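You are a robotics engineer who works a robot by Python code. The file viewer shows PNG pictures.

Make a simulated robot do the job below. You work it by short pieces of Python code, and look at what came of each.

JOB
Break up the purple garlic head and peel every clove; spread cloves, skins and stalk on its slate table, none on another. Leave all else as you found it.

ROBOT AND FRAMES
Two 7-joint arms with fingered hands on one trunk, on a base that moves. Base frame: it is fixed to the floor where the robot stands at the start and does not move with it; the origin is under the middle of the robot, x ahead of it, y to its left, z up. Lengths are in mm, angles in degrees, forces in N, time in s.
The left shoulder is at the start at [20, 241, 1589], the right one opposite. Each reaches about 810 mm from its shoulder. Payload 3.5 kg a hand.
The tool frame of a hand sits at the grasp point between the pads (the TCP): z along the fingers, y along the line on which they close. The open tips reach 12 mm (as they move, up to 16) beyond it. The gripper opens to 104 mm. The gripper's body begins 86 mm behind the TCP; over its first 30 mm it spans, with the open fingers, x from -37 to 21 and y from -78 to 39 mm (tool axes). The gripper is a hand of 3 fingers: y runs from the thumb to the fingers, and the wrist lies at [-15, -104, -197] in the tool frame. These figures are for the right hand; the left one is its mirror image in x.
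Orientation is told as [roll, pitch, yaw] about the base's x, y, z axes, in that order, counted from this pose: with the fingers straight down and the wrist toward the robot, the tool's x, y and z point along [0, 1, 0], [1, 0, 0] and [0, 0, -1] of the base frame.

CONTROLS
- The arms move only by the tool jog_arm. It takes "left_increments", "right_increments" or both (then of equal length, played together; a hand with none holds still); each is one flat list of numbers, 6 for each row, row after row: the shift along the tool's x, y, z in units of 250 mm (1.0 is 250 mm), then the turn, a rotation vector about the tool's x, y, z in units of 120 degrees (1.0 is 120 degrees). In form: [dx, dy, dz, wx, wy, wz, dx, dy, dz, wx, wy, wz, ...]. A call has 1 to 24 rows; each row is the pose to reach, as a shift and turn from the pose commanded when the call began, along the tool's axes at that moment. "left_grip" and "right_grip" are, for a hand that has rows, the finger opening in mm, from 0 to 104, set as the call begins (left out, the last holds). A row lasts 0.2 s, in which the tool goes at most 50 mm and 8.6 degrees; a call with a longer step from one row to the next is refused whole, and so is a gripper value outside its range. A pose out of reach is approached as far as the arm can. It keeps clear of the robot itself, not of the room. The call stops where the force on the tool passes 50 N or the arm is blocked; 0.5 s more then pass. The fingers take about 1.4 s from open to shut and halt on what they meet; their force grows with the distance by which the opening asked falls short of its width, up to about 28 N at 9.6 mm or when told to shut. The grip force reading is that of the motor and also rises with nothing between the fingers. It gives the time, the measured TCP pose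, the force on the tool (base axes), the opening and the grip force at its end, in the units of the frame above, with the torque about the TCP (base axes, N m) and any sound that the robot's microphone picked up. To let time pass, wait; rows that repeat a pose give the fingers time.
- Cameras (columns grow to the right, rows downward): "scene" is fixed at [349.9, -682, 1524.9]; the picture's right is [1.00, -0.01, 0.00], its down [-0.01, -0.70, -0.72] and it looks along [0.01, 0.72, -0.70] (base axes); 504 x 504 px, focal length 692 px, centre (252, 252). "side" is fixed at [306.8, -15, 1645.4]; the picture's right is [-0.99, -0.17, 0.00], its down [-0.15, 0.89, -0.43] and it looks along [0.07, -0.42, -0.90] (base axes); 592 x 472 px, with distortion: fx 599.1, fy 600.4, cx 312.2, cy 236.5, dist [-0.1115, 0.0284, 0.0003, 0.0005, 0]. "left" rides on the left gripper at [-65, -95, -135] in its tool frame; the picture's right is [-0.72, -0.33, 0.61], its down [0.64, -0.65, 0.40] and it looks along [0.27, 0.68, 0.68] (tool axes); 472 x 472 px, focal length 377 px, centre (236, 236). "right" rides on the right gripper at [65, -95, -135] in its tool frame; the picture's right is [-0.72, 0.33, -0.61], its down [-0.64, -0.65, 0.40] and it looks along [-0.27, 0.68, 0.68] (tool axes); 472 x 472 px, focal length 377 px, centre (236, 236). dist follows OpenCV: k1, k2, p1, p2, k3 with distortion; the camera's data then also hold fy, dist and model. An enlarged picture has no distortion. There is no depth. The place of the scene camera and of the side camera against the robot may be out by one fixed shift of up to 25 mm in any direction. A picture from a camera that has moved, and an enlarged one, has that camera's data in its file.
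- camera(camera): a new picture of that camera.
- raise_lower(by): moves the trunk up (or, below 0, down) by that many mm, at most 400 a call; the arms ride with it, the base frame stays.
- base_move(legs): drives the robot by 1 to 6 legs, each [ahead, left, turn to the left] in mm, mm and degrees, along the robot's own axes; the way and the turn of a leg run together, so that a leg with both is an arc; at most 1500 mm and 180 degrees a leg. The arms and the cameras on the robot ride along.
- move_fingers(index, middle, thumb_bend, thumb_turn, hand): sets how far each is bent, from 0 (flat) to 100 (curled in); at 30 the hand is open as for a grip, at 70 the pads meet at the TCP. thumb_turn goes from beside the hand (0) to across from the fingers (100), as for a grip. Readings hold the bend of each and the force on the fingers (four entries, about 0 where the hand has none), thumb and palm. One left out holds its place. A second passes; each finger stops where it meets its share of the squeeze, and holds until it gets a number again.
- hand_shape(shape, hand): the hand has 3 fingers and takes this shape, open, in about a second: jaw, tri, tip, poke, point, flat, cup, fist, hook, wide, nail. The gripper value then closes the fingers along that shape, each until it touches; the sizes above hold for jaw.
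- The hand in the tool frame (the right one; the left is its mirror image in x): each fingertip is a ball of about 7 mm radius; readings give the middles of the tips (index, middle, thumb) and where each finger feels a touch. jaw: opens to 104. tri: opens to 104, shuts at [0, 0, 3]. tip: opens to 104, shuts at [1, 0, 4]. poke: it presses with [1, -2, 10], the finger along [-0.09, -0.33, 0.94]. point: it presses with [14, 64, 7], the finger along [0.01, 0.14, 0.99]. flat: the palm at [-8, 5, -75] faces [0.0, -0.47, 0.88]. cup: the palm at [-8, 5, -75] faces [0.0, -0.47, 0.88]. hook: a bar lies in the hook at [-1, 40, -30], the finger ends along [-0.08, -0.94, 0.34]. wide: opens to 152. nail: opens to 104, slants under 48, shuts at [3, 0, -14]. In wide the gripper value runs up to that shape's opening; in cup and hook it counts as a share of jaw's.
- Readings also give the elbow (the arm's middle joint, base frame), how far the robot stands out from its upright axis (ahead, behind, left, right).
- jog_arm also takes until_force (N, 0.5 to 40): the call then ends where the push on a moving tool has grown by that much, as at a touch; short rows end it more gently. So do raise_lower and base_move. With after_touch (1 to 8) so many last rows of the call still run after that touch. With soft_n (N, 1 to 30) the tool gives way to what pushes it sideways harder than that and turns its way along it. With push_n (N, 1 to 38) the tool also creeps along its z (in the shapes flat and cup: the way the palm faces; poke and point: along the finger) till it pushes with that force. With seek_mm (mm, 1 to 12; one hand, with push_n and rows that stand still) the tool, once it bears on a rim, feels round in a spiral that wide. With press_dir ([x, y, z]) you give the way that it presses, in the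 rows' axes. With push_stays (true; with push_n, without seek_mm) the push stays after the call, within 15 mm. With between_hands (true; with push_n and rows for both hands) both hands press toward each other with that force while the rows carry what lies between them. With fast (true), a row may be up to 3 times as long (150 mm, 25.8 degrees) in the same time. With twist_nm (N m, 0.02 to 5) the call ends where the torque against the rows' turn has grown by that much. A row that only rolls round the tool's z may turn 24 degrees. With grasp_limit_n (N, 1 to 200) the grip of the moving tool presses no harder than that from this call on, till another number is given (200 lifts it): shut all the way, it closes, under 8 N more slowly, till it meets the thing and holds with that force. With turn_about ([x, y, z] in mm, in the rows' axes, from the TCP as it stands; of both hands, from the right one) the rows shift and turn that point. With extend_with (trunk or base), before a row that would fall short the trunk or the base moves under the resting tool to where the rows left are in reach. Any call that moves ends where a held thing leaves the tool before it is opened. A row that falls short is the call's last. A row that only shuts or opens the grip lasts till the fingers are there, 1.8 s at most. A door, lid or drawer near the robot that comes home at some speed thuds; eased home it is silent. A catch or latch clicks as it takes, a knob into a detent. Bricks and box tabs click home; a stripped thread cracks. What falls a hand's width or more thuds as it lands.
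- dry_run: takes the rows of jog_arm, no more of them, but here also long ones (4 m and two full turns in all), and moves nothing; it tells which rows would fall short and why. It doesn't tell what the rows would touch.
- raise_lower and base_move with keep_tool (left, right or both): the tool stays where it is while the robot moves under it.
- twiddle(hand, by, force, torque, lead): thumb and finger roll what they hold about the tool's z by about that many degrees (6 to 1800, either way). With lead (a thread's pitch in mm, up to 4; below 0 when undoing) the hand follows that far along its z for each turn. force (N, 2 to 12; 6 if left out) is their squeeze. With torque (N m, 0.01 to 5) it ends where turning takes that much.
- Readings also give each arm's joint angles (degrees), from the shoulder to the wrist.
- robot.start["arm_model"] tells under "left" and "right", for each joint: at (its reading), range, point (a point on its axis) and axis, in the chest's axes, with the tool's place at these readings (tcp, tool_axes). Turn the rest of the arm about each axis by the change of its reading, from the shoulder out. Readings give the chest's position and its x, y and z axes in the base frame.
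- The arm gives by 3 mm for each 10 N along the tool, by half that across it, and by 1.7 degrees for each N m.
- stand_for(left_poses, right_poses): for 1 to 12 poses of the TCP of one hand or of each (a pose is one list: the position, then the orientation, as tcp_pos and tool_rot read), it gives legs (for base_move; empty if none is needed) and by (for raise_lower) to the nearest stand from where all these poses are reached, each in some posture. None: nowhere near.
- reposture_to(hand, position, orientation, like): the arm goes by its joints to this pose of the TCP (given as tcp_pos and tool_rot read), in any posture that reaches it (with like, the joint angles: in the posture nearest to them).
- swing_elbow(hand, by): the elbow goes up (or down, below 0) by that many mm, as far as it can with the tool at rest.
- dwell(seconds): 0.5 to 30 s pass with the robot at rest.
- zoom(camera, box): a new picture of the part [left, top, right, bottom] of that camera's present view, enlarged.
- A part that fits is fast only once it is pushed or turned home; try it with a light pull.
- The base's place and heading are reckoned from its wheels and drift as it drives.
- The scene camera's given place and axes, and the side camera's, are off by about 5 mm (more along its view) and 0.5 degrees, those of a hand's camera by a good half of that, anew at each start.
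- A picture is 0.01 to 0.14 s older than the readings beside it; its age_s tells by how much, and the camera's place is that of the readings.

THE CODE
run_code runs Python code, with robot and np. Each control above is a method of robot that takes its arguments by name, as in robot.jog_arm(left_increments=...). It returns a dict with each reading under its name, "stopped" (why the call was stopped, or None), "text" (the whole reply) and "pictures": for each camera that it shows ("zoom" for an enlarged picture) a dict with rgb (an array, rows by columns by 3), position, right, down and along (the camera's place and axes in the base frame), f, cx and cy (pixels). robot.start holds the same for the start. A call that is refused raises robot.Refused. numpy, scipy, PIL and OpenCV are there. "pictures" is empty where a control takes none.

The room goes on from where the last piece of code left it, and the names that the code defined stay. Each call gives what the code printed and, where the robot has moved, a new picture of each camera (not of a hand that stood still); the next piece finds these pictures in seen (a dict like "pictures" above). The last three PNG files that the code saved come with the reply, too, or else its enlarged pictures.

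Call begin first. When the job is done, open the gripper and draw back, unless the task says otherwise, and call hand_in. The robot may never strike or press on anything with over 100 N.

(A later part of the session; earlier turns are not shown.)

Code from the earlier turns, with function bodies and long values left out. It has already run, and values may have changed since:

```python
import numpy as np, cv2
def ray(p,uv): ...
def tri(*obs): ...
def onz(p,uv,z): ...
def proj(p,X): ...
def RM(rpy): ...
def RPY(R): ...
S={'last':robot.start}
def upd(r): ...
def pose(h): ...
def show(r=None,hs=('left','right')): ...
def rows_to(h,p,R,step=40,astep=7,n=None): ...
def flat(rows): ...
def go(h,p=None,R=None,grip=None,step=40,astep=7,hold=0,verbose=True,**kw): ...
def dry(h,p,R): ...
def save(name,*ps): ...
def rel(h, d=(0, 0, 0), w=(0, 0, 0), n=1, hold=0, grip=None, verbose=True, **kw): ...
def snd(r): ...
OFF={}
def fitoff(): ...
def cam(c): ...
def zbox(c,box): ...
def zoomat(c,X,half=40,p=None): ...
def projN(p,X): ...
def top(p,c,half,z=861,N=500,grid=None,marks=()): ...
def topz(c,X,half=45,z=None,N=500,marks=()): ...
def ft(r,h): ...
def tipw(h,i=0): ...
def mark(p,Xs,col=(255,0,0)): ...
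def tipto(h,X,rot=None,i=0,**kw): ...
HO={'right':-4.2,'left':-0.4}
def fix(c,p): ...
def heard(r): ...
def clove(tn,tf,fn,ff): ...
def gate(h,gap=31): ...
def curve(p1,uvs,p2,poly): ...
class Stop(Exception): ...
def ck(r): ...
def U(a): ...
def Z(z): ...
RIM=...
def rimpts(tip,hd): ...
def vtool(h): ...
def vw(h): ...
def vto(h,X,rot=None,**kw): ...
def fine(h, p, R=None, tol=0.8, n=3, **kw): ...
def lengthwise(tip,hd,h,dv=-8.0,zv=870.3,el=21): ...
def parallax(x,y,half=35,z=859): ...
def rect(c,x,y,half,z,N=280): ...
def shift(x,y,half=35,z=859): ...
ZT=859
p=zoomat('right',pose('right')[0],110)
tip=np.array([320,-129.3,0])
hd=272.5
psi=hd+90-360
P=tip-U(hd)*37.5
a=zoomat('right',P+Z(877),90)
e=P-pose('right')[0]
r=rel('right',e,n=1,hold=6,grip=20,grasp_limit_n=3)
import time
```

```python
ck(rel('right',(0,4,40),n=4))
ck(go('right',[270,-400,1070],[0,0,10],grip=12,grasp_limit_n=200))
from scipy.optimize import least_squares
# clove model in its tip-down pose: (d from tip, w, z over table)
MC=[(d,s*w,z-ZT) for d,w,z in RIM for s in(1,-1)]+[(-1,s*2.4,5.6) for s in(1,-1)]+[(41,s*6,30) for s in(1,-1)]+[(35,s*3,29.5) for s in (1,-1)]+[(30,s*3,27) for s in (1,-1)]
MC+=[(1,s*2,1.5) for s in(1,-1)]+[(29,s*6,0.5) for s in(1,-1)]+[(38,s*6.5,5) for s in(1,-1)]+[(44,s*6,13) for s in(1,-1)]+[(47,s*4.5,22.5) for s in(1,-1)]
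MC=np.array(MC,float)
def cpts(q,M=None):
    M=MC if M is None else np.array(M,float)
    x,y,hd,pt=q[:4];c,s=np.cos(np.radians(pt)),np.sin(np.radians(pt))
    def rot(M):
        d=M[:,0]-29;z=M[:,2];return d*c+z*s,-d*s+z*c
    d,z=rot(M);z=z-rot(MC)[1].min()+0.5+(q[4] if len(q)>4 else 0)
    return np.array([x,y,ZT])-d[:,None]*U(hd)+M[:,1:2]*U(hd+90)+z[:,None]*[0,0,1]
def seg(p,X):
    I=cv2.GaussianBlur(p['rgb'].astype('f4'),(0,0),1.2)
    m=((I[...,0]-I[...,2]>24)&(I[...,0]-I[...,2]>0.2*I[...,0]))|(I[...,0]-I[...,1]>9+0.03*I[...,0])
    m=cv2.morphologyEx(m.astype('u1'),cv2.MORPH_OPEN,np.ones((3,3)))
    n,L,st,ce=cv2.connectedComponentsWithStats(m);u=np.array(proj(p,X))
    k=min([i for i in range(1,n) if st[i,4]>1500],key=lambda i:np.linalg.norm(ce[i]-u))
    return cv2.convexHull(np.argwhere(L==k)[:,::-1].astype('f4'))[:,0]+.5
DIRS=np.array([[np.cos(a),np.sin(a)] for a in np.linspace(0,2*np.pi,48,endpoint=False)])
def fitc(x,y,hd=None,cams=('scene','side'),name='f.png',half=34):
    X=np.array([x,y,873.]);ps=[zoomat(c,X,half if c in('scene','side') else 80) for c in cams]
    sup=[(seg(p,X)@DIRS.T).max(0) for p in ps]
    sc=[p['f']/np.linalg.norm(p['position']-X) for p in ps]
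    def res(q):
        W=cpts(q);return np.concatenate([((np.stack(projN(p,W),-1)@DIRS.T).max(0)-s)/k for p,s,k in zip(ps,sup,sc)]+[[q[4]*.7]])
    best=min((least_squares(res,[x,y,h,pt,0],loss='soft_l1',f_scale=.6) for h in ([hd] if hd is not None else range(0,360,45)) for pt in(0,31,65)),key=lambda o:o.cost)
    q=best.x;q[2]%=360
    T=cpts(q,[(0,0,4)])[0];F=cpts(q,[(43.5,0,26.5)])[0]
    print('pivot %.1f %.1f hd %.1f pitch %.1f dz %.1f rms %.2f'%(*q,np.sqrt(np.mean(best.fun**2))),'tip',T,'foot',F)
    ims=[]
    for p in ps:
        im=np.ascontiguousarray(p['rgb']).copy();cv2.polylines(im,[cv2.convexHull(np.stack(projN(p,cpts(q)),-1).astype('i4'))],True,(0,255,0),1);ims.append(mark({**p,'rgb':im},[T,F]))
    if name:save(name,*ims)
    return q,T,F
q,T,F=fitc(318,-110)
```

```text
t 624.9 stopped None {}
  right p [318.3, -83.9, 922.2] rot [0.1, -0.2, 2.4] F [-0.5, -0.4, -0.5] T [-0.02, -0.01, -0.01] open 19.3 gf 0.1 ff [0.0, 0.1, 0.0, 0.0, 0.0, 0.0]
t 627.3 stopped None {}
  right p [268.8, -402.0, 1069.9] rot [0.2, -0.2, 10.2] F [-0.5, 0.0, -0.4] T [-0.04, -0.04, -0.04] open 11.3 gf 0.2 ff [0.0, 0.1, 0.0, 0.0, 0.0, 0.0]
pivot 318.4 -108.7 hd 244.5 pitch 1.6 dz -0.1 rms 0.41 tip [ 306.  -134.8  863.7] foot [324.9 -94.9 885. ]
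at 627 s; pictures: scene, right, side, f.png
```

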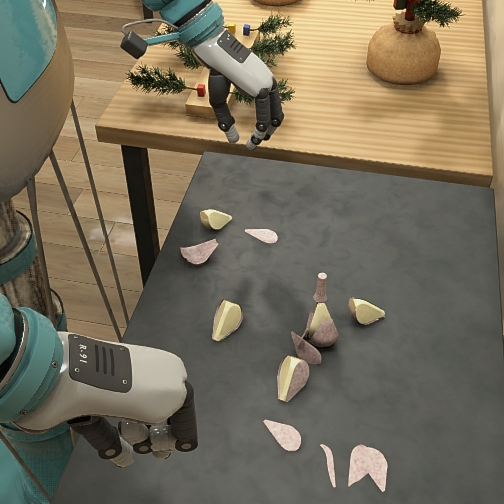

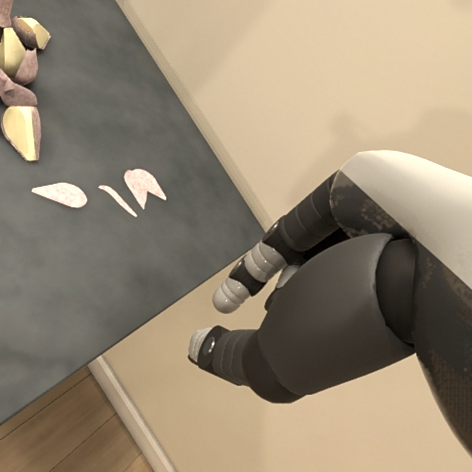

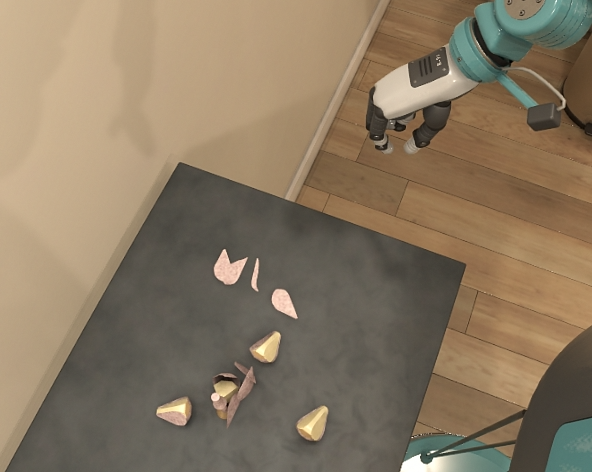

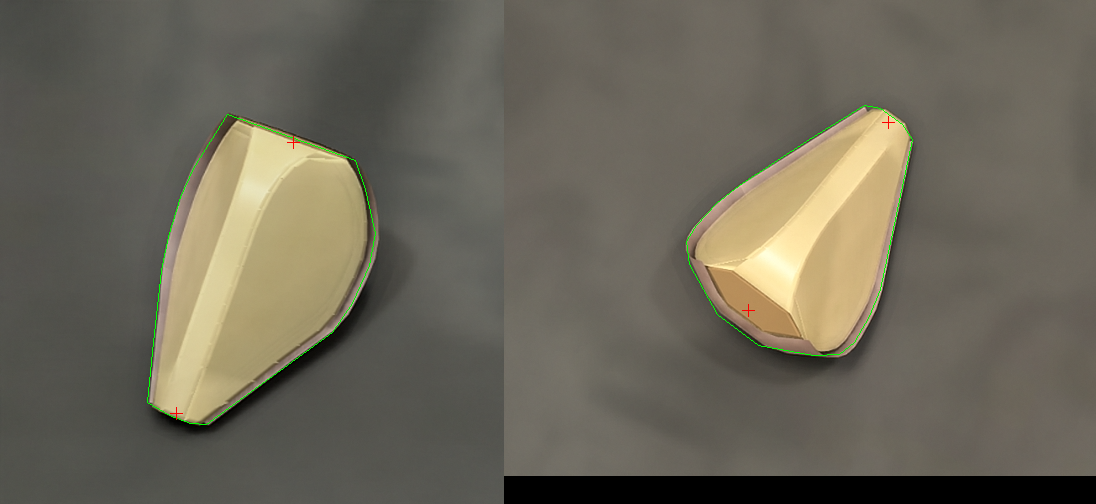

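```python
def park(h,grip=None):
    if h=='right': return ck(go('right',[270,-400,1070],[0,0,10],grip=grip,verbose=False))
    return ck(go('left',[340,90,1010],[0,0,-20],grip=grip,verbose=False))
def rock(h,q,psi,extra=7):
    hd=q[2];D=lambda d:np.array([q[0],q[1],0])-U(hd)*(d-29)
    ck(go(h,D(32)+Z(935),[0,0,psi],verbose=False))
    ck(go(h,D(33)+Z(894),[0,0,psi],step=8,hold=1,until_force=3))
    r=go(h,D(37)+Z(885.5),[0,0,psi],step=1,until_force=3);ft(r,h)
    a=zoomat(h,D(30)+Z(880),90)
    r=go(h,D(37+extra)+Z(884),[0,0,psi],step=1,hold=1,until_force=3);ft(r,h)
    save('a.png',a,zoomat(h,D(35)+Z(880),90),zoomat('scene',D(35)+Z(880),32))
    return r
r=rock('right',q,q[2]-270)
```

```text
t 631.8 stopped None {}
  right p [319.6, -106.4, 892.8] rot [0.2, 0.1, -25.3] F [0.8, -0.4, -0.4] T [0.0, 0.03, 0.0] open 11.3 gf 0.1 ff [0.1, 0.0, 0.1, 0.0, 0.0, 0.0]
t 634.1 stopped None {}
  right p [322.3, -100.3, 885.8] rot [0.2, 0.0, -25.3] F [1.2, 0.1, 2.0] T [0.0, -0.03, 0.03] open 11.6 gf 0.1 ff [1.7, 0.1, 0.1, 0.1, 0.5, 0.0]
   tips [[1.2, 12.9, 4.5], [-8.7, -4.2, -46.5], [0.0, -14.1, 2.6]] touch [[1.5, 8.2, 7.2], None, [0.8, -7.4, 7.0]]
t 636.2 stopped None {}
  right p [325.3, -96.1, 885.3] rot [-0.2, -0.1, -25.2] F [0.8, -0.6, 2.1] T [0.02, -0.03, -0.01] open 15.6 gf 4.1 ff [4.8, 0.0, 0.0, 0.0, 3.3, 0.0]
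   tips [[1.1, 12.0, 3.2], [-8.9, -2.7, -50.6], [0.6, -14.3, 2.5]] touch [[0.4, 8.3, 5.7], None, [-0.3, -8.6, 4.3]]
at 636 s; pictures: scene, right, side, a.png
```

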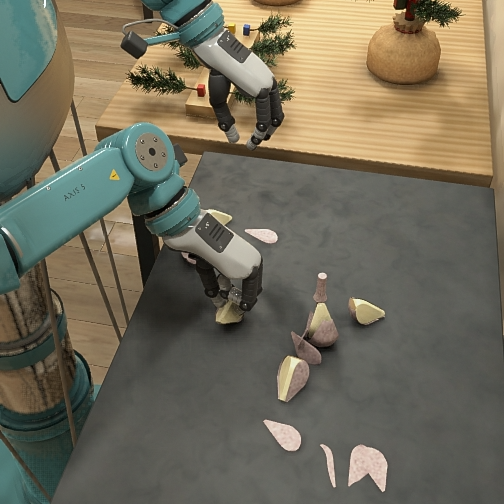

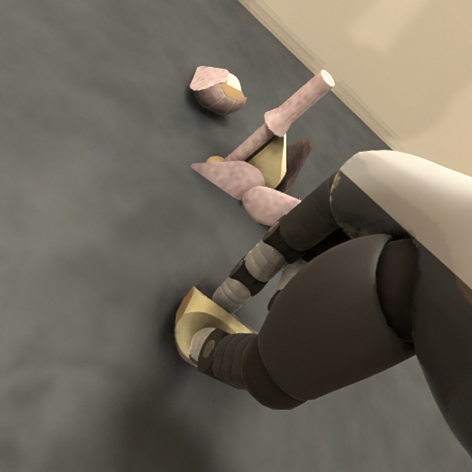

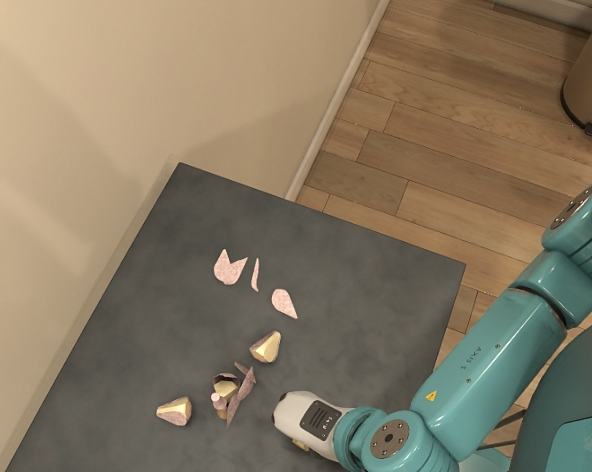

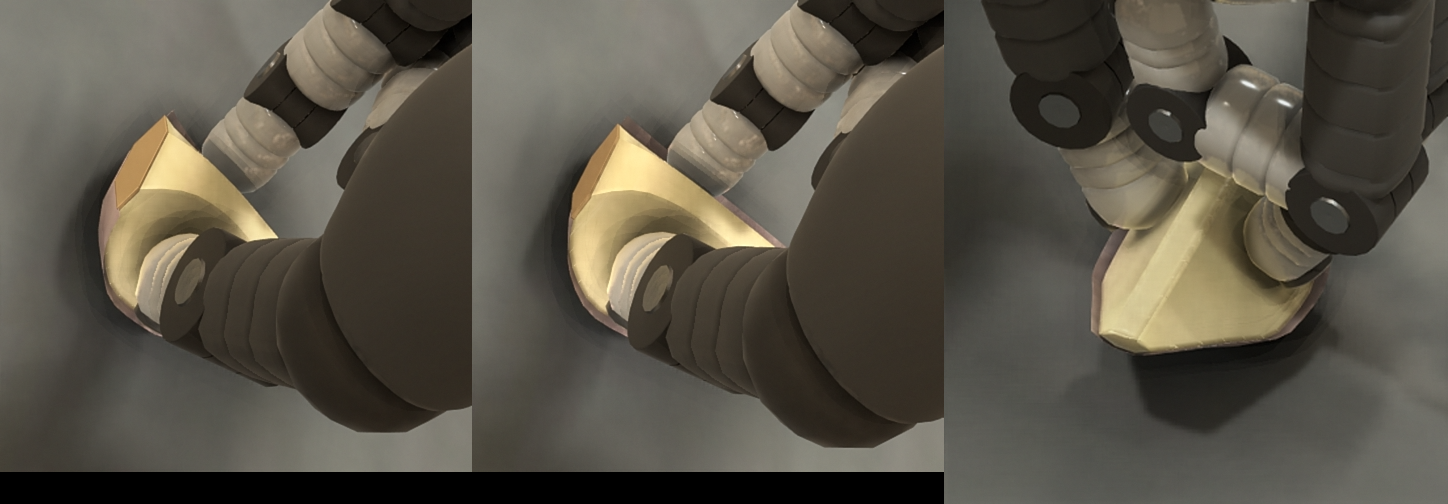

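```python
r=rel('right',Z(8),n=8);ft(r,'right')
r=rel('right',Z(35),n=4,grip=20)
park('right')
q,T,F=fitc(322,-102,245)
```

```text
t 638.3 stopped None {}
  right p [325.2, -95.3, 891.7] rot [-0.2, 0.0, -25.7] F [0.2, 0.7, -0.1] T [0.04, -0.01, 0.02] open 10.7 gf 1.4 ff [0.0, 0.0, 0.1, 0.0, 0.0, 0.0]
   tips [[0.8, 9.5, 2.7], [-8.5, -3.0, -53.3], [-0.9, -9.6, 2.2]] touch None
t 639.5 stopped None {}
  right p [325.2, -95.9, 926.7] rot [-0.1, 0.0, -25.6] F [0.4, 0.6, -0.2] T [0.02, -0.01, -0.02] open 19.9 gf 0.1 ff [0.0, 0.1, 0.0, 0.1, 0.0, 0.0]
pivot 318.8 -107.0 hd 245.7 pitch 32.7 dz 2.2 rms 0.52 tip [ 309.6 -127.3  881.4] foot [329.7 -82.9 876.8]
at 642 s; pictures: scene, right, side, f.png
```

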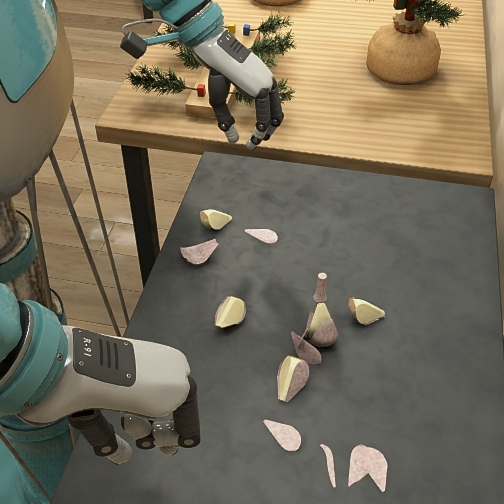

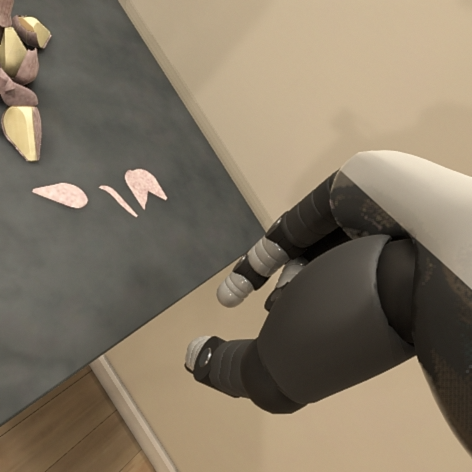

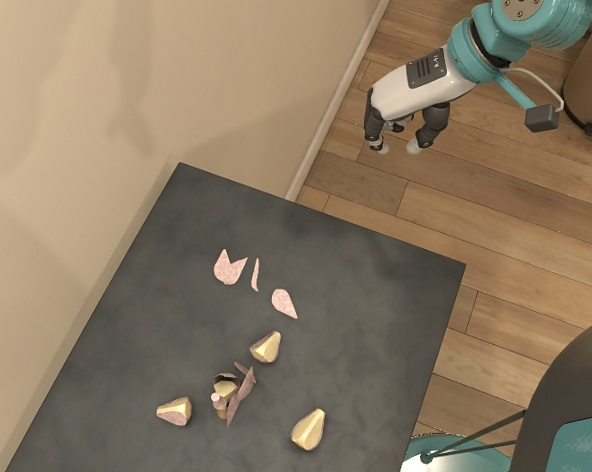

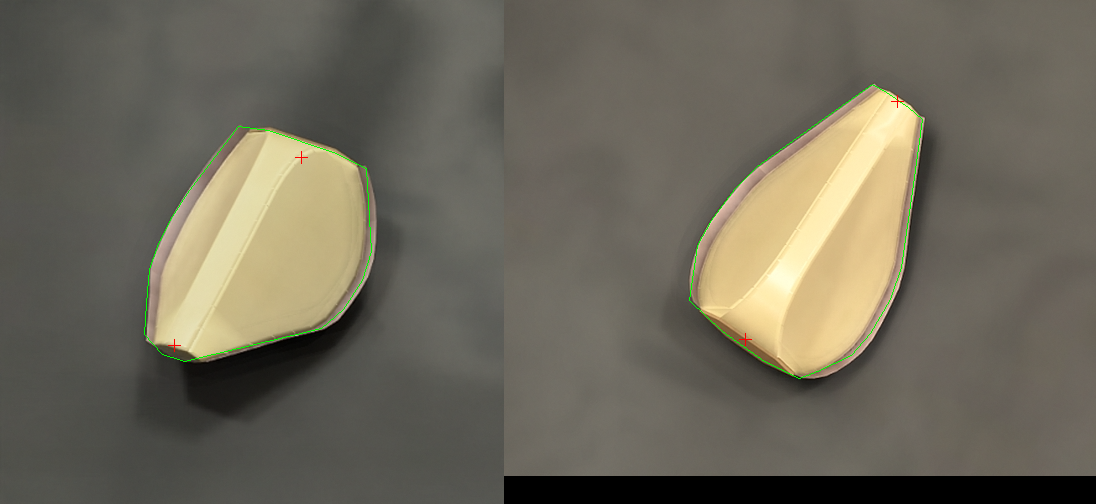

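```python
def pinchpose(T,F,zt=-0.7,zf=1.0):
    ax=(T-F)/np.linalg.norm(T-F);hz=np.array([ax[0],ax[1],0]);hz/=np.linalg.norm(hz)
    th=T+Z(zt)+8.0*ax;ix=F+Z(zf)-6.5*ax
    dv=ix-th;el=np.degrees(np.arcsin(-dv[2]/np.linalg.norm(dv)))-1;psi=np.degrees(np.arctan2(dv[1],dv[0]))
    R=RM([0,el,psi]);return (th+ix)/2-R@np.array([0,0,3.6]),R,th,ix
G,R,th,ix=pinchpose(T,F);print(G,th,ix)
ck(go('right',[310,-180,990],[0,0,45],grip=56,grasp_limit_n=200,verbose=False))
ck(go('right',G+Z(25),R,hold=1))
r=ck(go('right',G,R,step=3,hold=1,until_force=3));r=fine('right',G);ft(r,'right');print([tipw('right',i) for i in (2,0)])
save('a.png',mark(zoomat('right',G,100),[T,F,tipw('right',0),tipw('right',2)]),mark(zoomat('scene',G,36),[T,F,tipw('right',0),tipw('right',2)]))
```

```text
[ 319.4 -105.6  882.9] [ 306.3 -134.6  881.4] [332.3 -77.  877.2]
t 644.8 stopped None {}
  right p [322.1, -106.4, 907.7] rot [-0.4, 2.8, 65.9] F [-0.7, -0.6, 0.0] T [-0.01, 0.0, -0.01] open 54.4 gf 0.0 ff [0.1, 0.1, 0.1, 0.1, 0.0, 0.0]
t 647.1 stopped None {}
  right p [318.6, -105.2, 881.6] rot [0.3, 3.0, 65.3] F [-0.5, -0.9, -0.3] T [0.0, 0.0, 0.03] open 54.4 gf 0.1 ff [0.1, 0.0, 0.1, 0.0, 0.0, 0.0]
t 648.9 stopped None {}
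  right p [320.2, -106.1, 882.8] rot [0.3, 3.0, 65.3] F [0.5, 1.5, 1.0] T [0.01, 0.0, -0.02] open 54.4 gf 0.1 ff [0.0, 0.0, 0.0, 0.0, 0.0, 0.1]
   tips [[-0.1, 35.2, 4.5], [-8.8, -2.9, -47.5], [0.5, -36.2, 3.8]] touch None
[array([ 304.5, -138.9,  880.9]), array([334.9, -74.4, 876.5])]
at 649 s; pictures: scene, right, side, a.png
```

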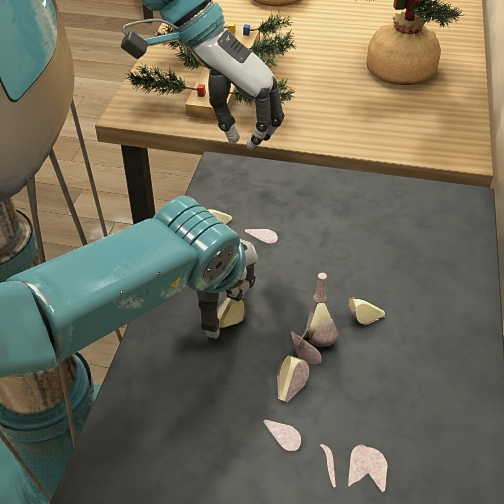

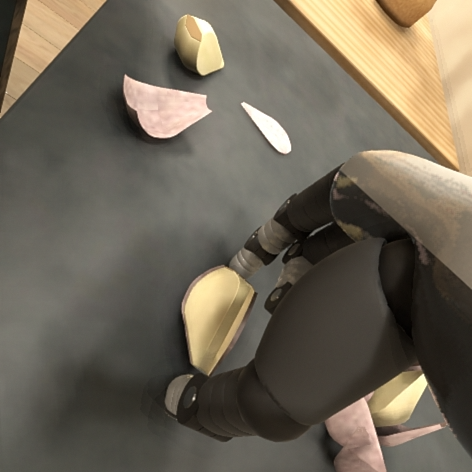

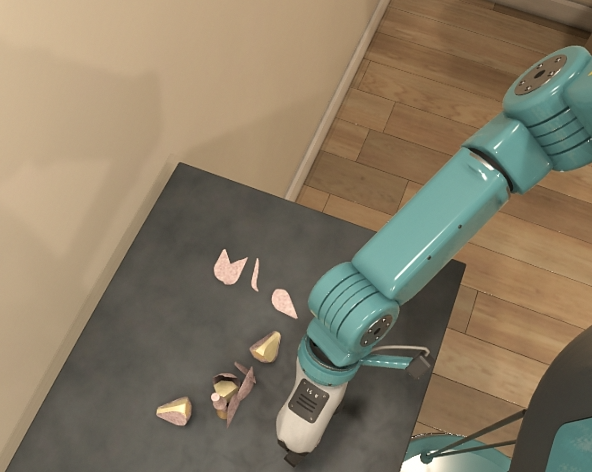

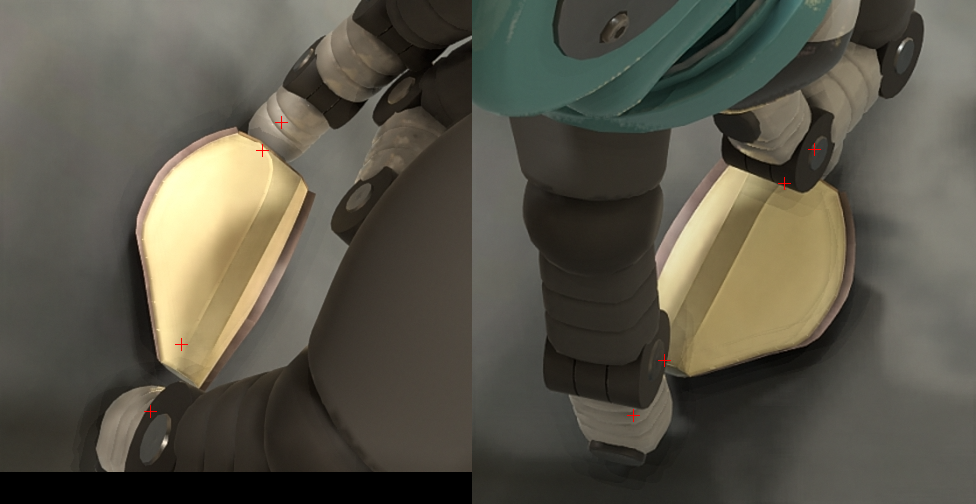

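```python
r=ck(rel('right',Z(-0.7),n=1,hold=6,grip=38,grasp_limit_n=4));ft(r,'right')
a=zoomat('right',G,100);b=zoomat('scene',G,36)
if r['right_opening']>42:
    r=rel('right',Z(25),n=10,hold=1);ft(r,'right')
save('a.png',a,b);save('b.png',zoomat('right',G+Z(15),110),zoomat('scene',G+Z(10),40))
```

```text
t 650.8 stopped None {}
  right p [319.4, -105.4, 881.7] rot [0.1, 3.0, 65.4] F [0.2, 1.0, 0.4] T [0.0, -0.02, 0.04] open 46.3 gf 3.5 ff [4.1, 0.0, 0.1, 0.1, 3.6, 0.0]
   tips [[0.3, 30.1, 4.2], [-8.9, -2.5, -53.9], [-0.4, -30.6, 2.8]] touch [[0.1, 25.8, 5.2], None, [-0.2, -25.3, 2.4]]
t 653.2 stopped None {}
  right p [320.1, -105.5, 905.4] rot [0.2, 3.2, 65.3] F [1.5, 0.7, -1.0] T [-0.02, 0.02, 0.0] open 46.3 gf 4.2 ff [3.5, 0.0, 0.0, 0.0, 3.5, 0.1]
   tips [[0.3, 30.1, 4.2], [-8.9, -2.5, -53.9], [-0.4, -30.6, 2.8]] touch [[-0.5, 24.6, 3.8], None, [0.7, -25.4, 2.1]]
at 653 s; pictures: scene, right, side, a.png, b.png
```

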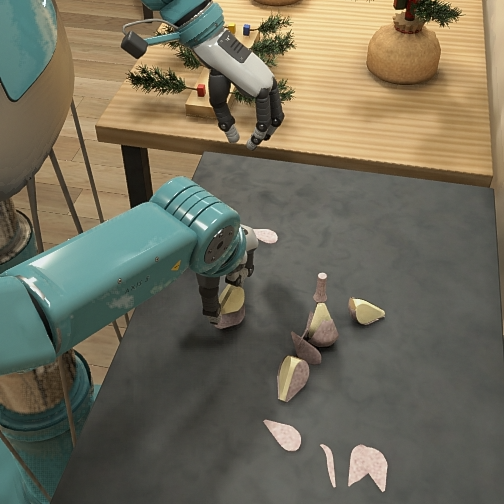

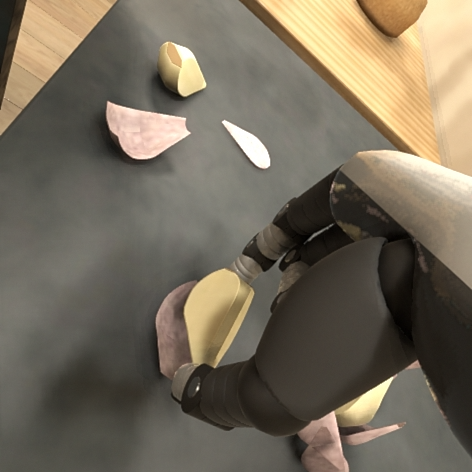

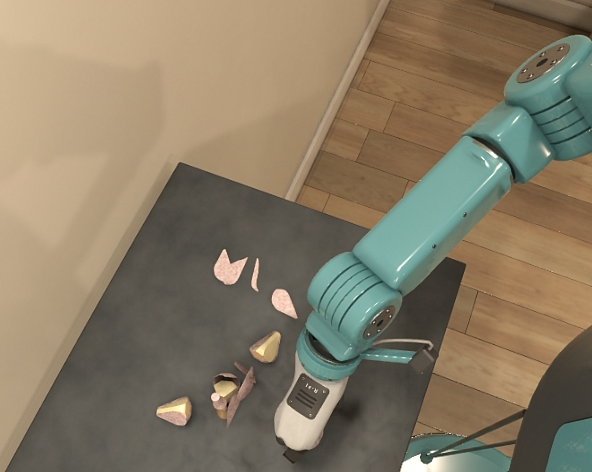

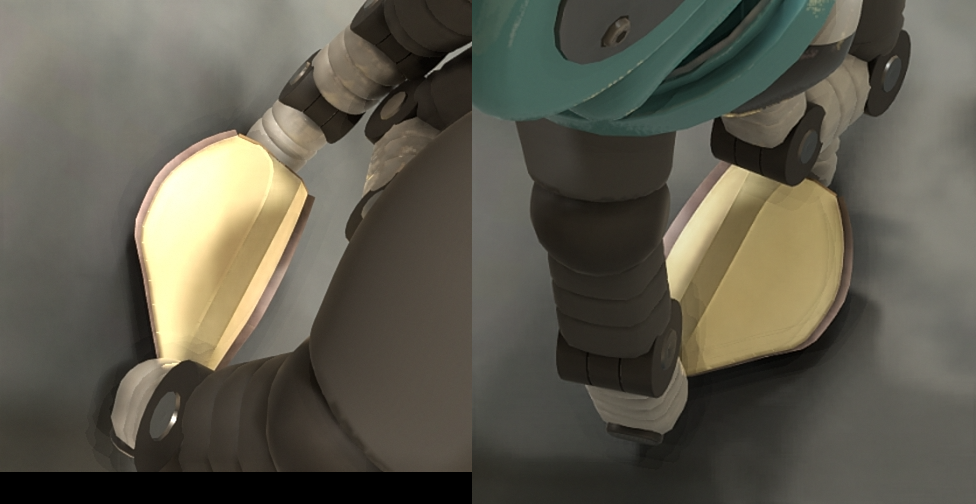

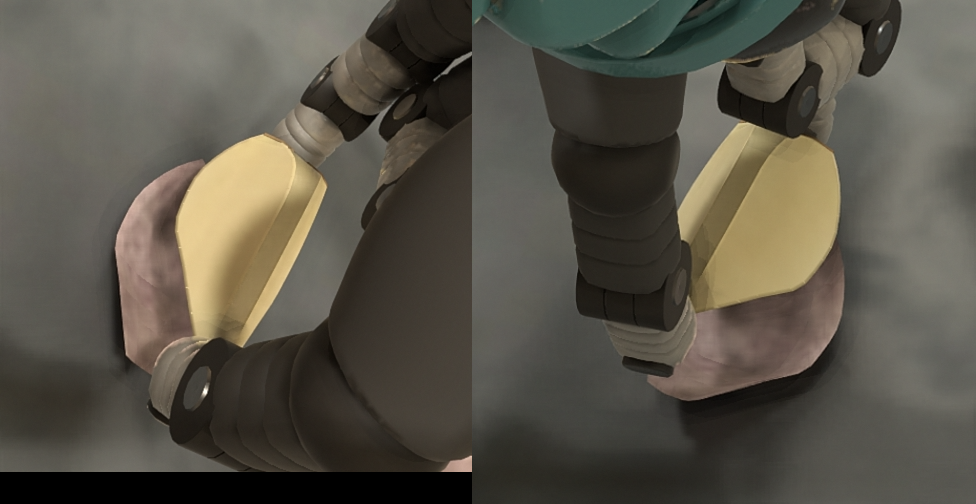

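```python
dry('right',[245,-300,881],[0,3,45])
ck(rel('right',Z(15),n=3))
ck(go('right',[245,-300,915],[0,3,45],step=20,astep=4))
r=ck(go('right',[245,-300,886],[0,3,45],step=6))
r=go('right',[245,-300,876],[0,3,45],step=1.2,until_force=1.8);ft(r,'right')
r=rel('right',hold=6,grip=60)
ck(rel('right',Z(45),n=6))
save('a.png',zoomat('right',[245,-300,875],110))
```

```text
every row is in reach
right fingertips at the last pose, as now bent (base frame): [[266.0, -279.0, 876.0], [252.0, -307.0, 935.0], [223.0, -322.0, 879.0]]
t 654.1 stopped None {}
  right p [319.8, -106.6, 921.7] rot [0.2, 3.2, 65.3] F [-0.7, 0.4, 0.3] T [-0.01, 0.0, 0.01] open 45.7 gf 3.7 ff [3.4, 0.0, 0.0, 0.0, 3.4, 0.0]
t 656.8 stopped None {}
  right p [245.2, -298.1, 913.6] rot [0.0, 2.8, 45.1] F [0.3, -0.1, 0.5] T [0.0, 0.0, 0.0] open 45.7 gf 4.1 ff [3.5, 0.1, 0.1, 0.0, 3.5, 0.0]
t 658.2 stopped None {}
  right p [244.9, -300.5, 885.6] rot [0.0, 2.9, 45.1] F [-0.4, 1.0, 0.4] T [0.0, 0.02, -0.03] open 46.2 gf 4.1 ff [3.5, 0.0, 0.0, 0.0, 3.5, 0.0]
t 660.2 stopped stopped in row 8 (right hand): the force on the tool changed by as much as was asked; the commanded pose now lies on the row's line, as far along as the tool got {}
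  right p [244.7, -301.8, 880.5] rot [0.0, 2.8, 45.1] F [-1.0, 0.7, 1.1] T [0.03, -0.01, -0.02] open 46.5 gf 4.2 ff [3.8, 0.1, 0.0, 0.0, 3.6, 0.0]
   tips [[0.2, 30.2, 4.3], [-8.9, -3.5, -55.2], [-1.3, -30.5, 3.1]] touch [[0.1, 24.9, 5.1], None, [0.1, -24.9, 2.5]]
t 662.6 stopped None {}
  right p [244.7, -301.9, 880.1] rot [0.1, 2.8, 45.1] F [0.1, 0.1, 0.6] T [-0.01, 0.0, 0.04] open 58.5 gf 0.1 ff [0.0, 0.1, 0.0, 0.0, 0.1, 0.1]
t 664.3 stopped None {}
  right p [246.3, -300.9, 925.9] rot [0.1, 2.8, 45.1] F [-0.1, 0.3, -0.9] T [-0.04, -0.01, 0.0] open 58.5 gf 0.1 ff [0.0, 0.0, 0.0, 0.0, 0.1, 0.0]
at 664 s; pictures: scene, right, side, a.png
```

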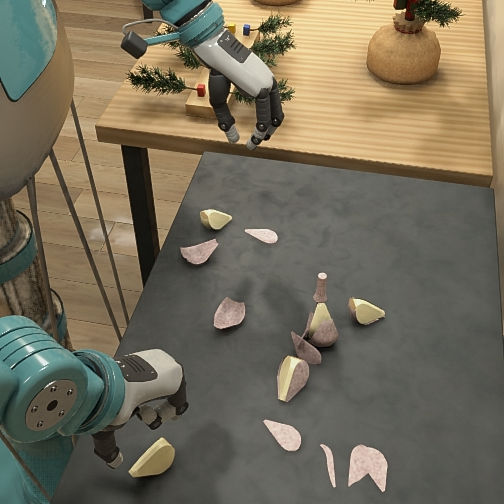

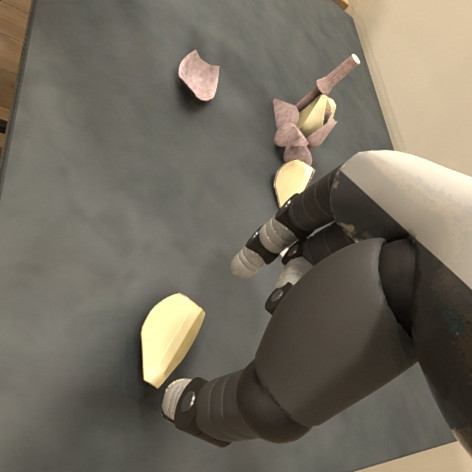

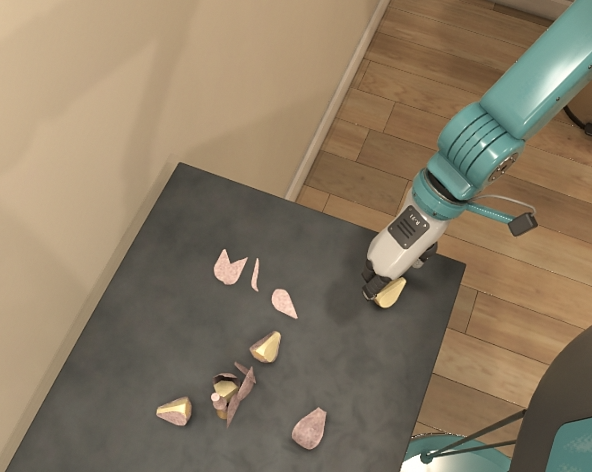

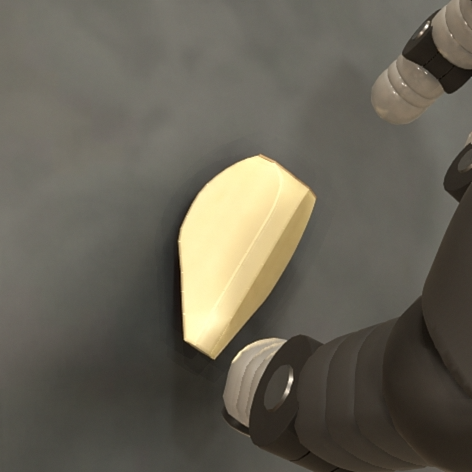

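```python
park('right',grip=13)
a=zoomat('scene',[400,-185,873],40);b=zoomat('side',[400,-185,873],40)
save('a.png',a,b)
q,T,F=fitc(395,-197,255,cams=('side',),half=24)
save('b.png',topz('side',[405,-165,866],65))
```

```text
pivot 394.6 -194.1 hd 247.2 pitch 1.4 dz 0.3 rms 0.37 tip [ 383.4 -220.7  864. ] foot [ 400.5 -180.1  885.4]
at 666 s; pictures: scene, right, side, a.png, f.png, b.png
```

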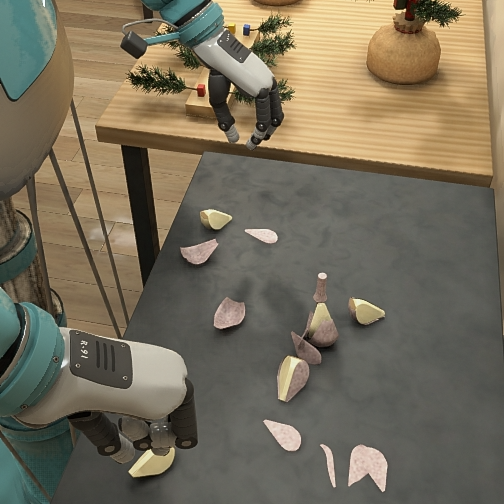

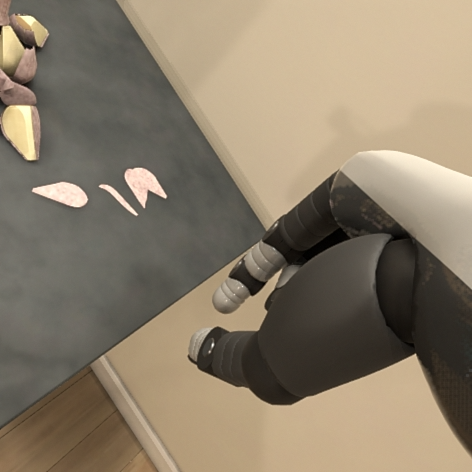

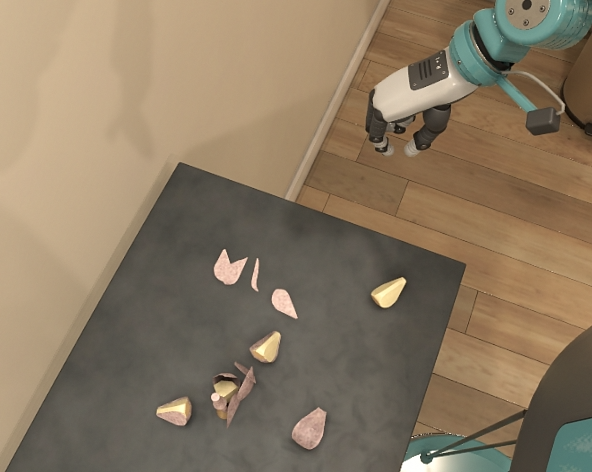

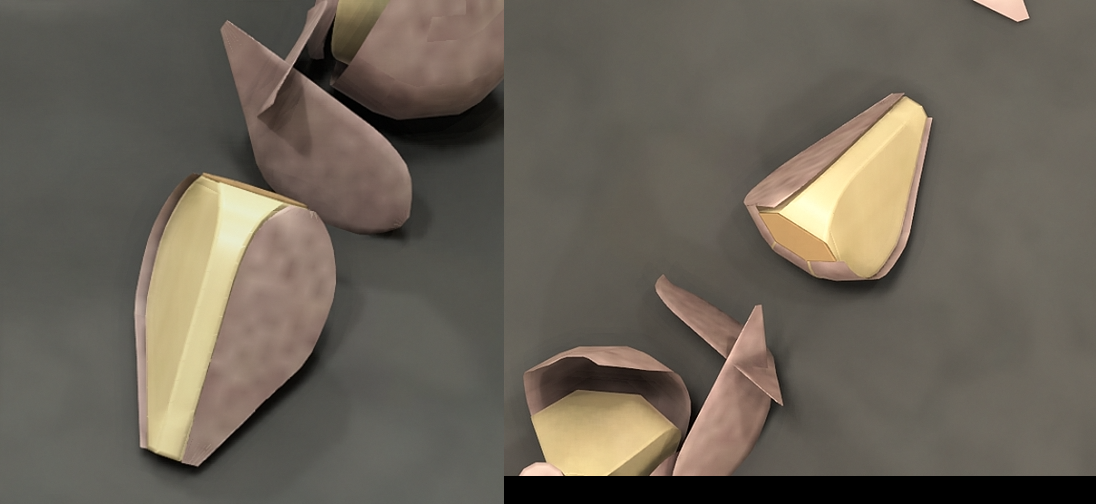

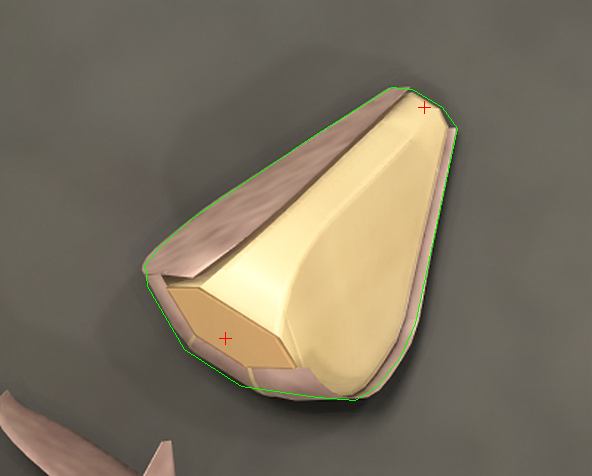

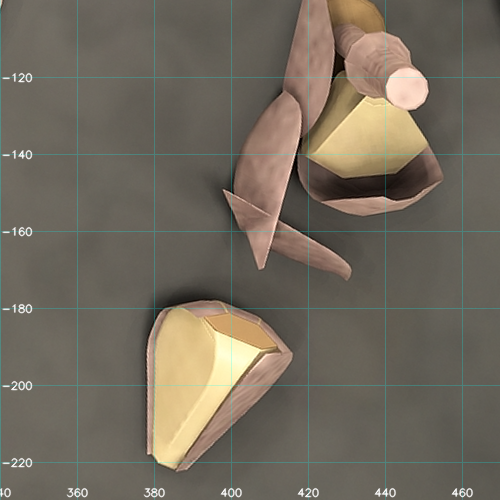

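```python
hd=q[2];psi=hd-270;D=lambda d:np.array([q[0],q[1],0])-U(hd)*(d-29)
ck(go('right',D(31)+Z(985),[0,0,psi],verbose=False,grip=14))
ck(go('right',D(31)+Z(896),[0,0,psi],step=10,hold=1,until_force=3))
r=go('right',D(33)+Z(886),[0,0,psi],step=1,until_force=2);ft(r,'right');print(heard(r))
a=zoomat('right',D(30)+Z(880),90)
r=rel('right',(-70,-2,0),n=20,hold=1);ft(r,'right');print(heard(r))
P=pose('right')[0]
save('a.png',a,zoomat('right',P,90),zoomat('scene',P,32))
```

```text
t 672.3 stopped None {}
  right p [394.7, -191.7, 895.6] rot [-0.2, 0.0, -22.6] F [-0.5, 0.4, -0.8] T [0.0, -0.02, 0.0] open 16.0 gf 0.1 ff [0.1, 0.1, 0.0, 0.0, 0.1, 0.1]
t 674.8 stopped None {}
  right p [396.3, -191.1, 887.5] rot [0.2, -0.1, -22.8] F [-0.5, 0.1, 0.3] T [0.0, 0.01, 0.0] open 15.1 gf 0.0 ff [0.1, 0.0, 0.0, 0.1, 0.4, 0.0]
   tips [[1.6, 13.8, 4.1], [-9.2, -3.5, -46.9], [0.3, -15.3, 3.0]] touch [None, None, [2.6, -8.3, 6.4]]
None
t 679.2 stopped None {}
  right p [327.0, -193.8, 886.1] rot [0.2, -0.1, -22.8] F [-0.1, 0.6, 0.1] T [-0.01, -0.02, 0.04] open 15.8 gf 0.1 ff [0.0, 0.1, 0.0, 0.0, 0.1, 0.0]
   tips [[0.1, 13.2, 3.5], [-9.2, -3.5, -46.9], [0.3, -15.3, 3.0]] touch None
None
at 679 s; pictures: scene, right, side, a.png
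```

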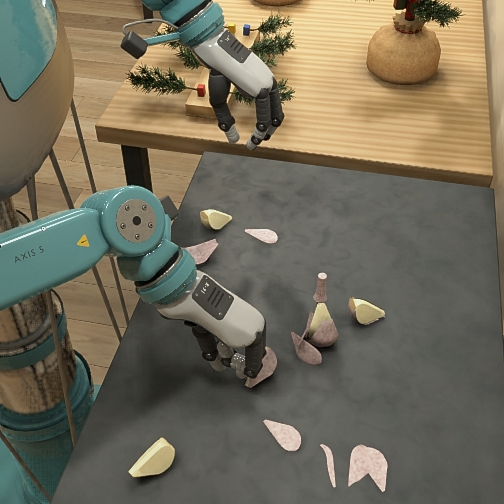

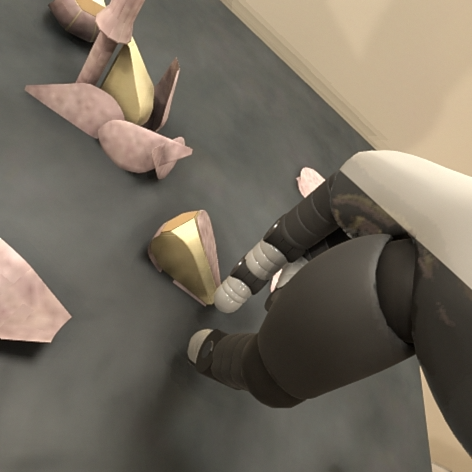

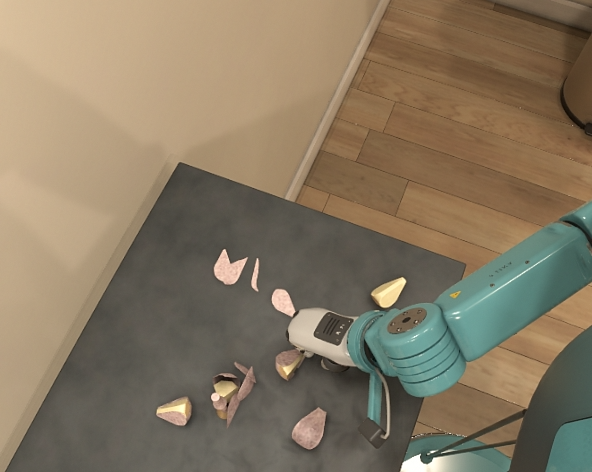

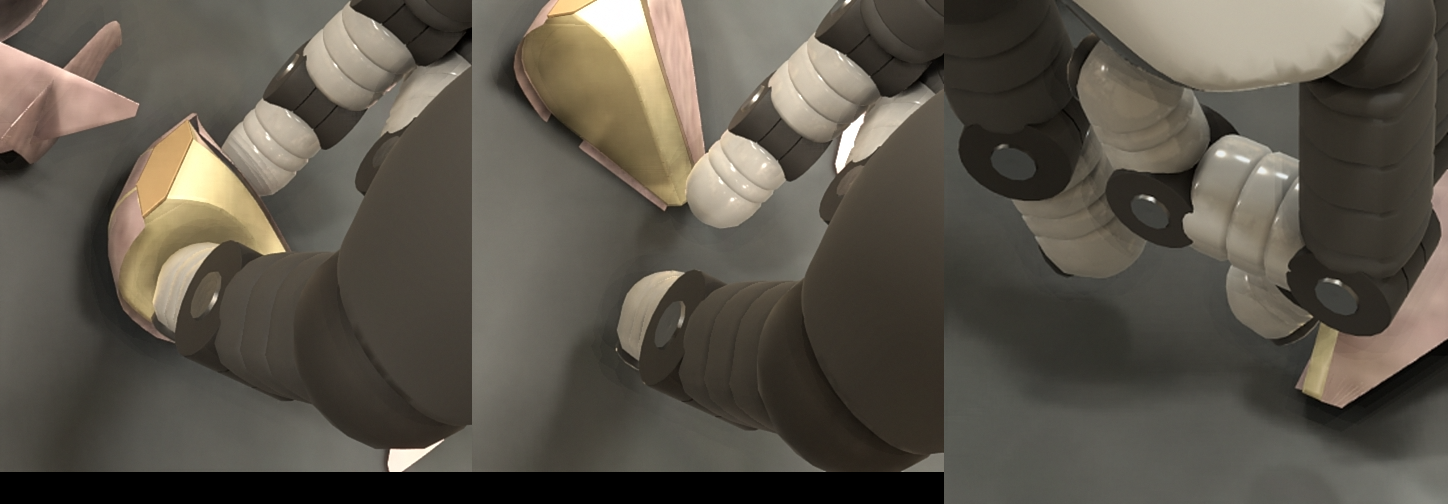

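```python
ck(rel('right',Z(50),n=4));park('right')
a=zoomat('scene',[430,-125,900],48);b=zoomat('side',[430,-125,900],40);S['a'],S['b']=a,b
save('a.png',a,b)
```

```text
t 680.4 stopped None {}
  right p [327.9, -193.4, 937.8] rot [0.2, -0.2, -22.8] F [-1.4, 0.1, -0.4] T [-0.02, -0.03, 0.0] open 15.8 gf 0.0 ff [0.0, 0.0, 0.0, 0.0, 0.1, 0.0]
at 683 s; pictures: scene, right, side, a.png
```

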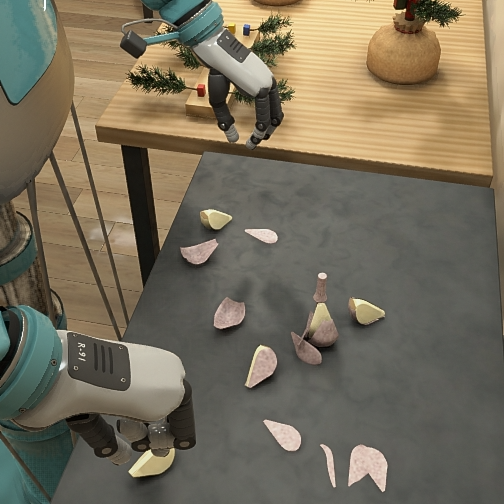

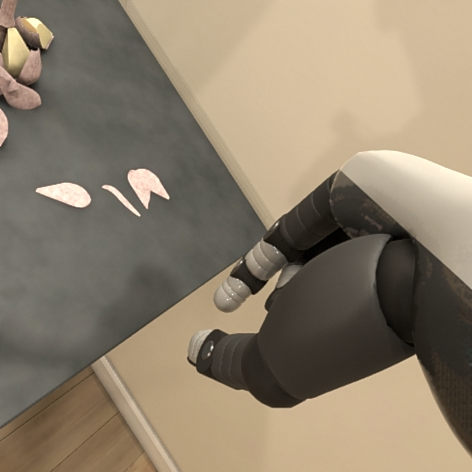

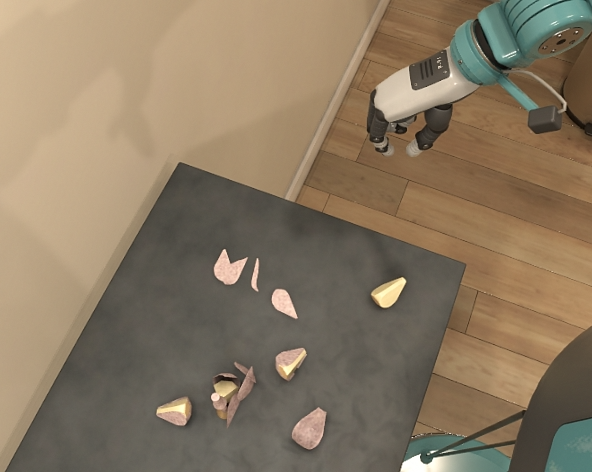

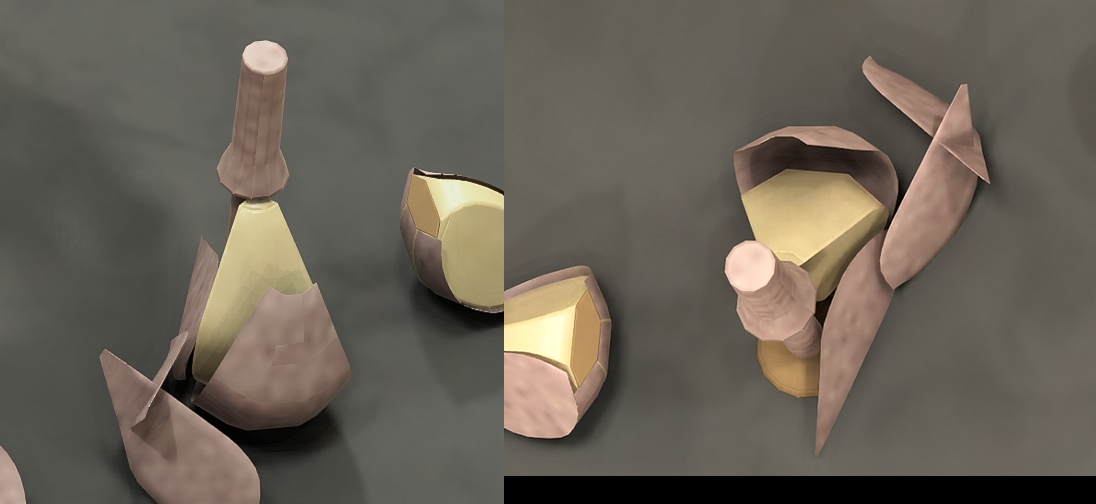

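```python
a,b=S['a'],S['b']
st=tri((a,(265,57)),(b,(247,265)));nk=tri((a,(254,172)),(b,(272,302)));print(st,nk,tri((a,(258,205)),(b,(286,258))),onz(b,(291,362),861))
st=st[0];nk=nk[0];axs=(st-nk)/np.linalg.norm(st-nk);print(axs)
r=upd(robot.hand_shape(shape='jaw',hand='right'))
Gs=st-axs*13
psi=20;R=RM([0,0,psi])
G=Gs-R@np.array([-2.0,0,3.5])
dry('right',G,R)
ck(go('right',G+Z(45),R,grip=34,grasp_limit_n=200,hold=2))
save('a.png',mark(zoomat('right',Gs,110),[st,nk]),zoomat('scene',Gs,50))
```

```text
(array([ 430.3, -110.6,  948.5]), array([0.2, 0.2])) (array([ 430.6, -110.1,  910.6]), array([0.2, 0.2])) (array([ 430.4, -119.3,  909.7]), array([0.6, 0.6])) [ 432.2 -105.5  861. ]
[-0. -0.  1.]
every row is in reach
right fingertips at the last pose, as now bent (base frame): [[479.0, -85.0, 934.0], [483.0, -101.0, 934.0], [376.0, -127.0, 935.0]]
t 686.0 stopped None {}
  right p [431.3, -108.3, 983.1] rot [-0.2, -0.2, 19.7] F [0.2, 0.0, -0.9] T [0.03, 0.0, 0.01] open 33.8 gf 0.1 ff [0.0, 0.0, 0.0, 0.0, 0.0, 0.1]
at 686 s; pictures: scene, right, side, a.png
```

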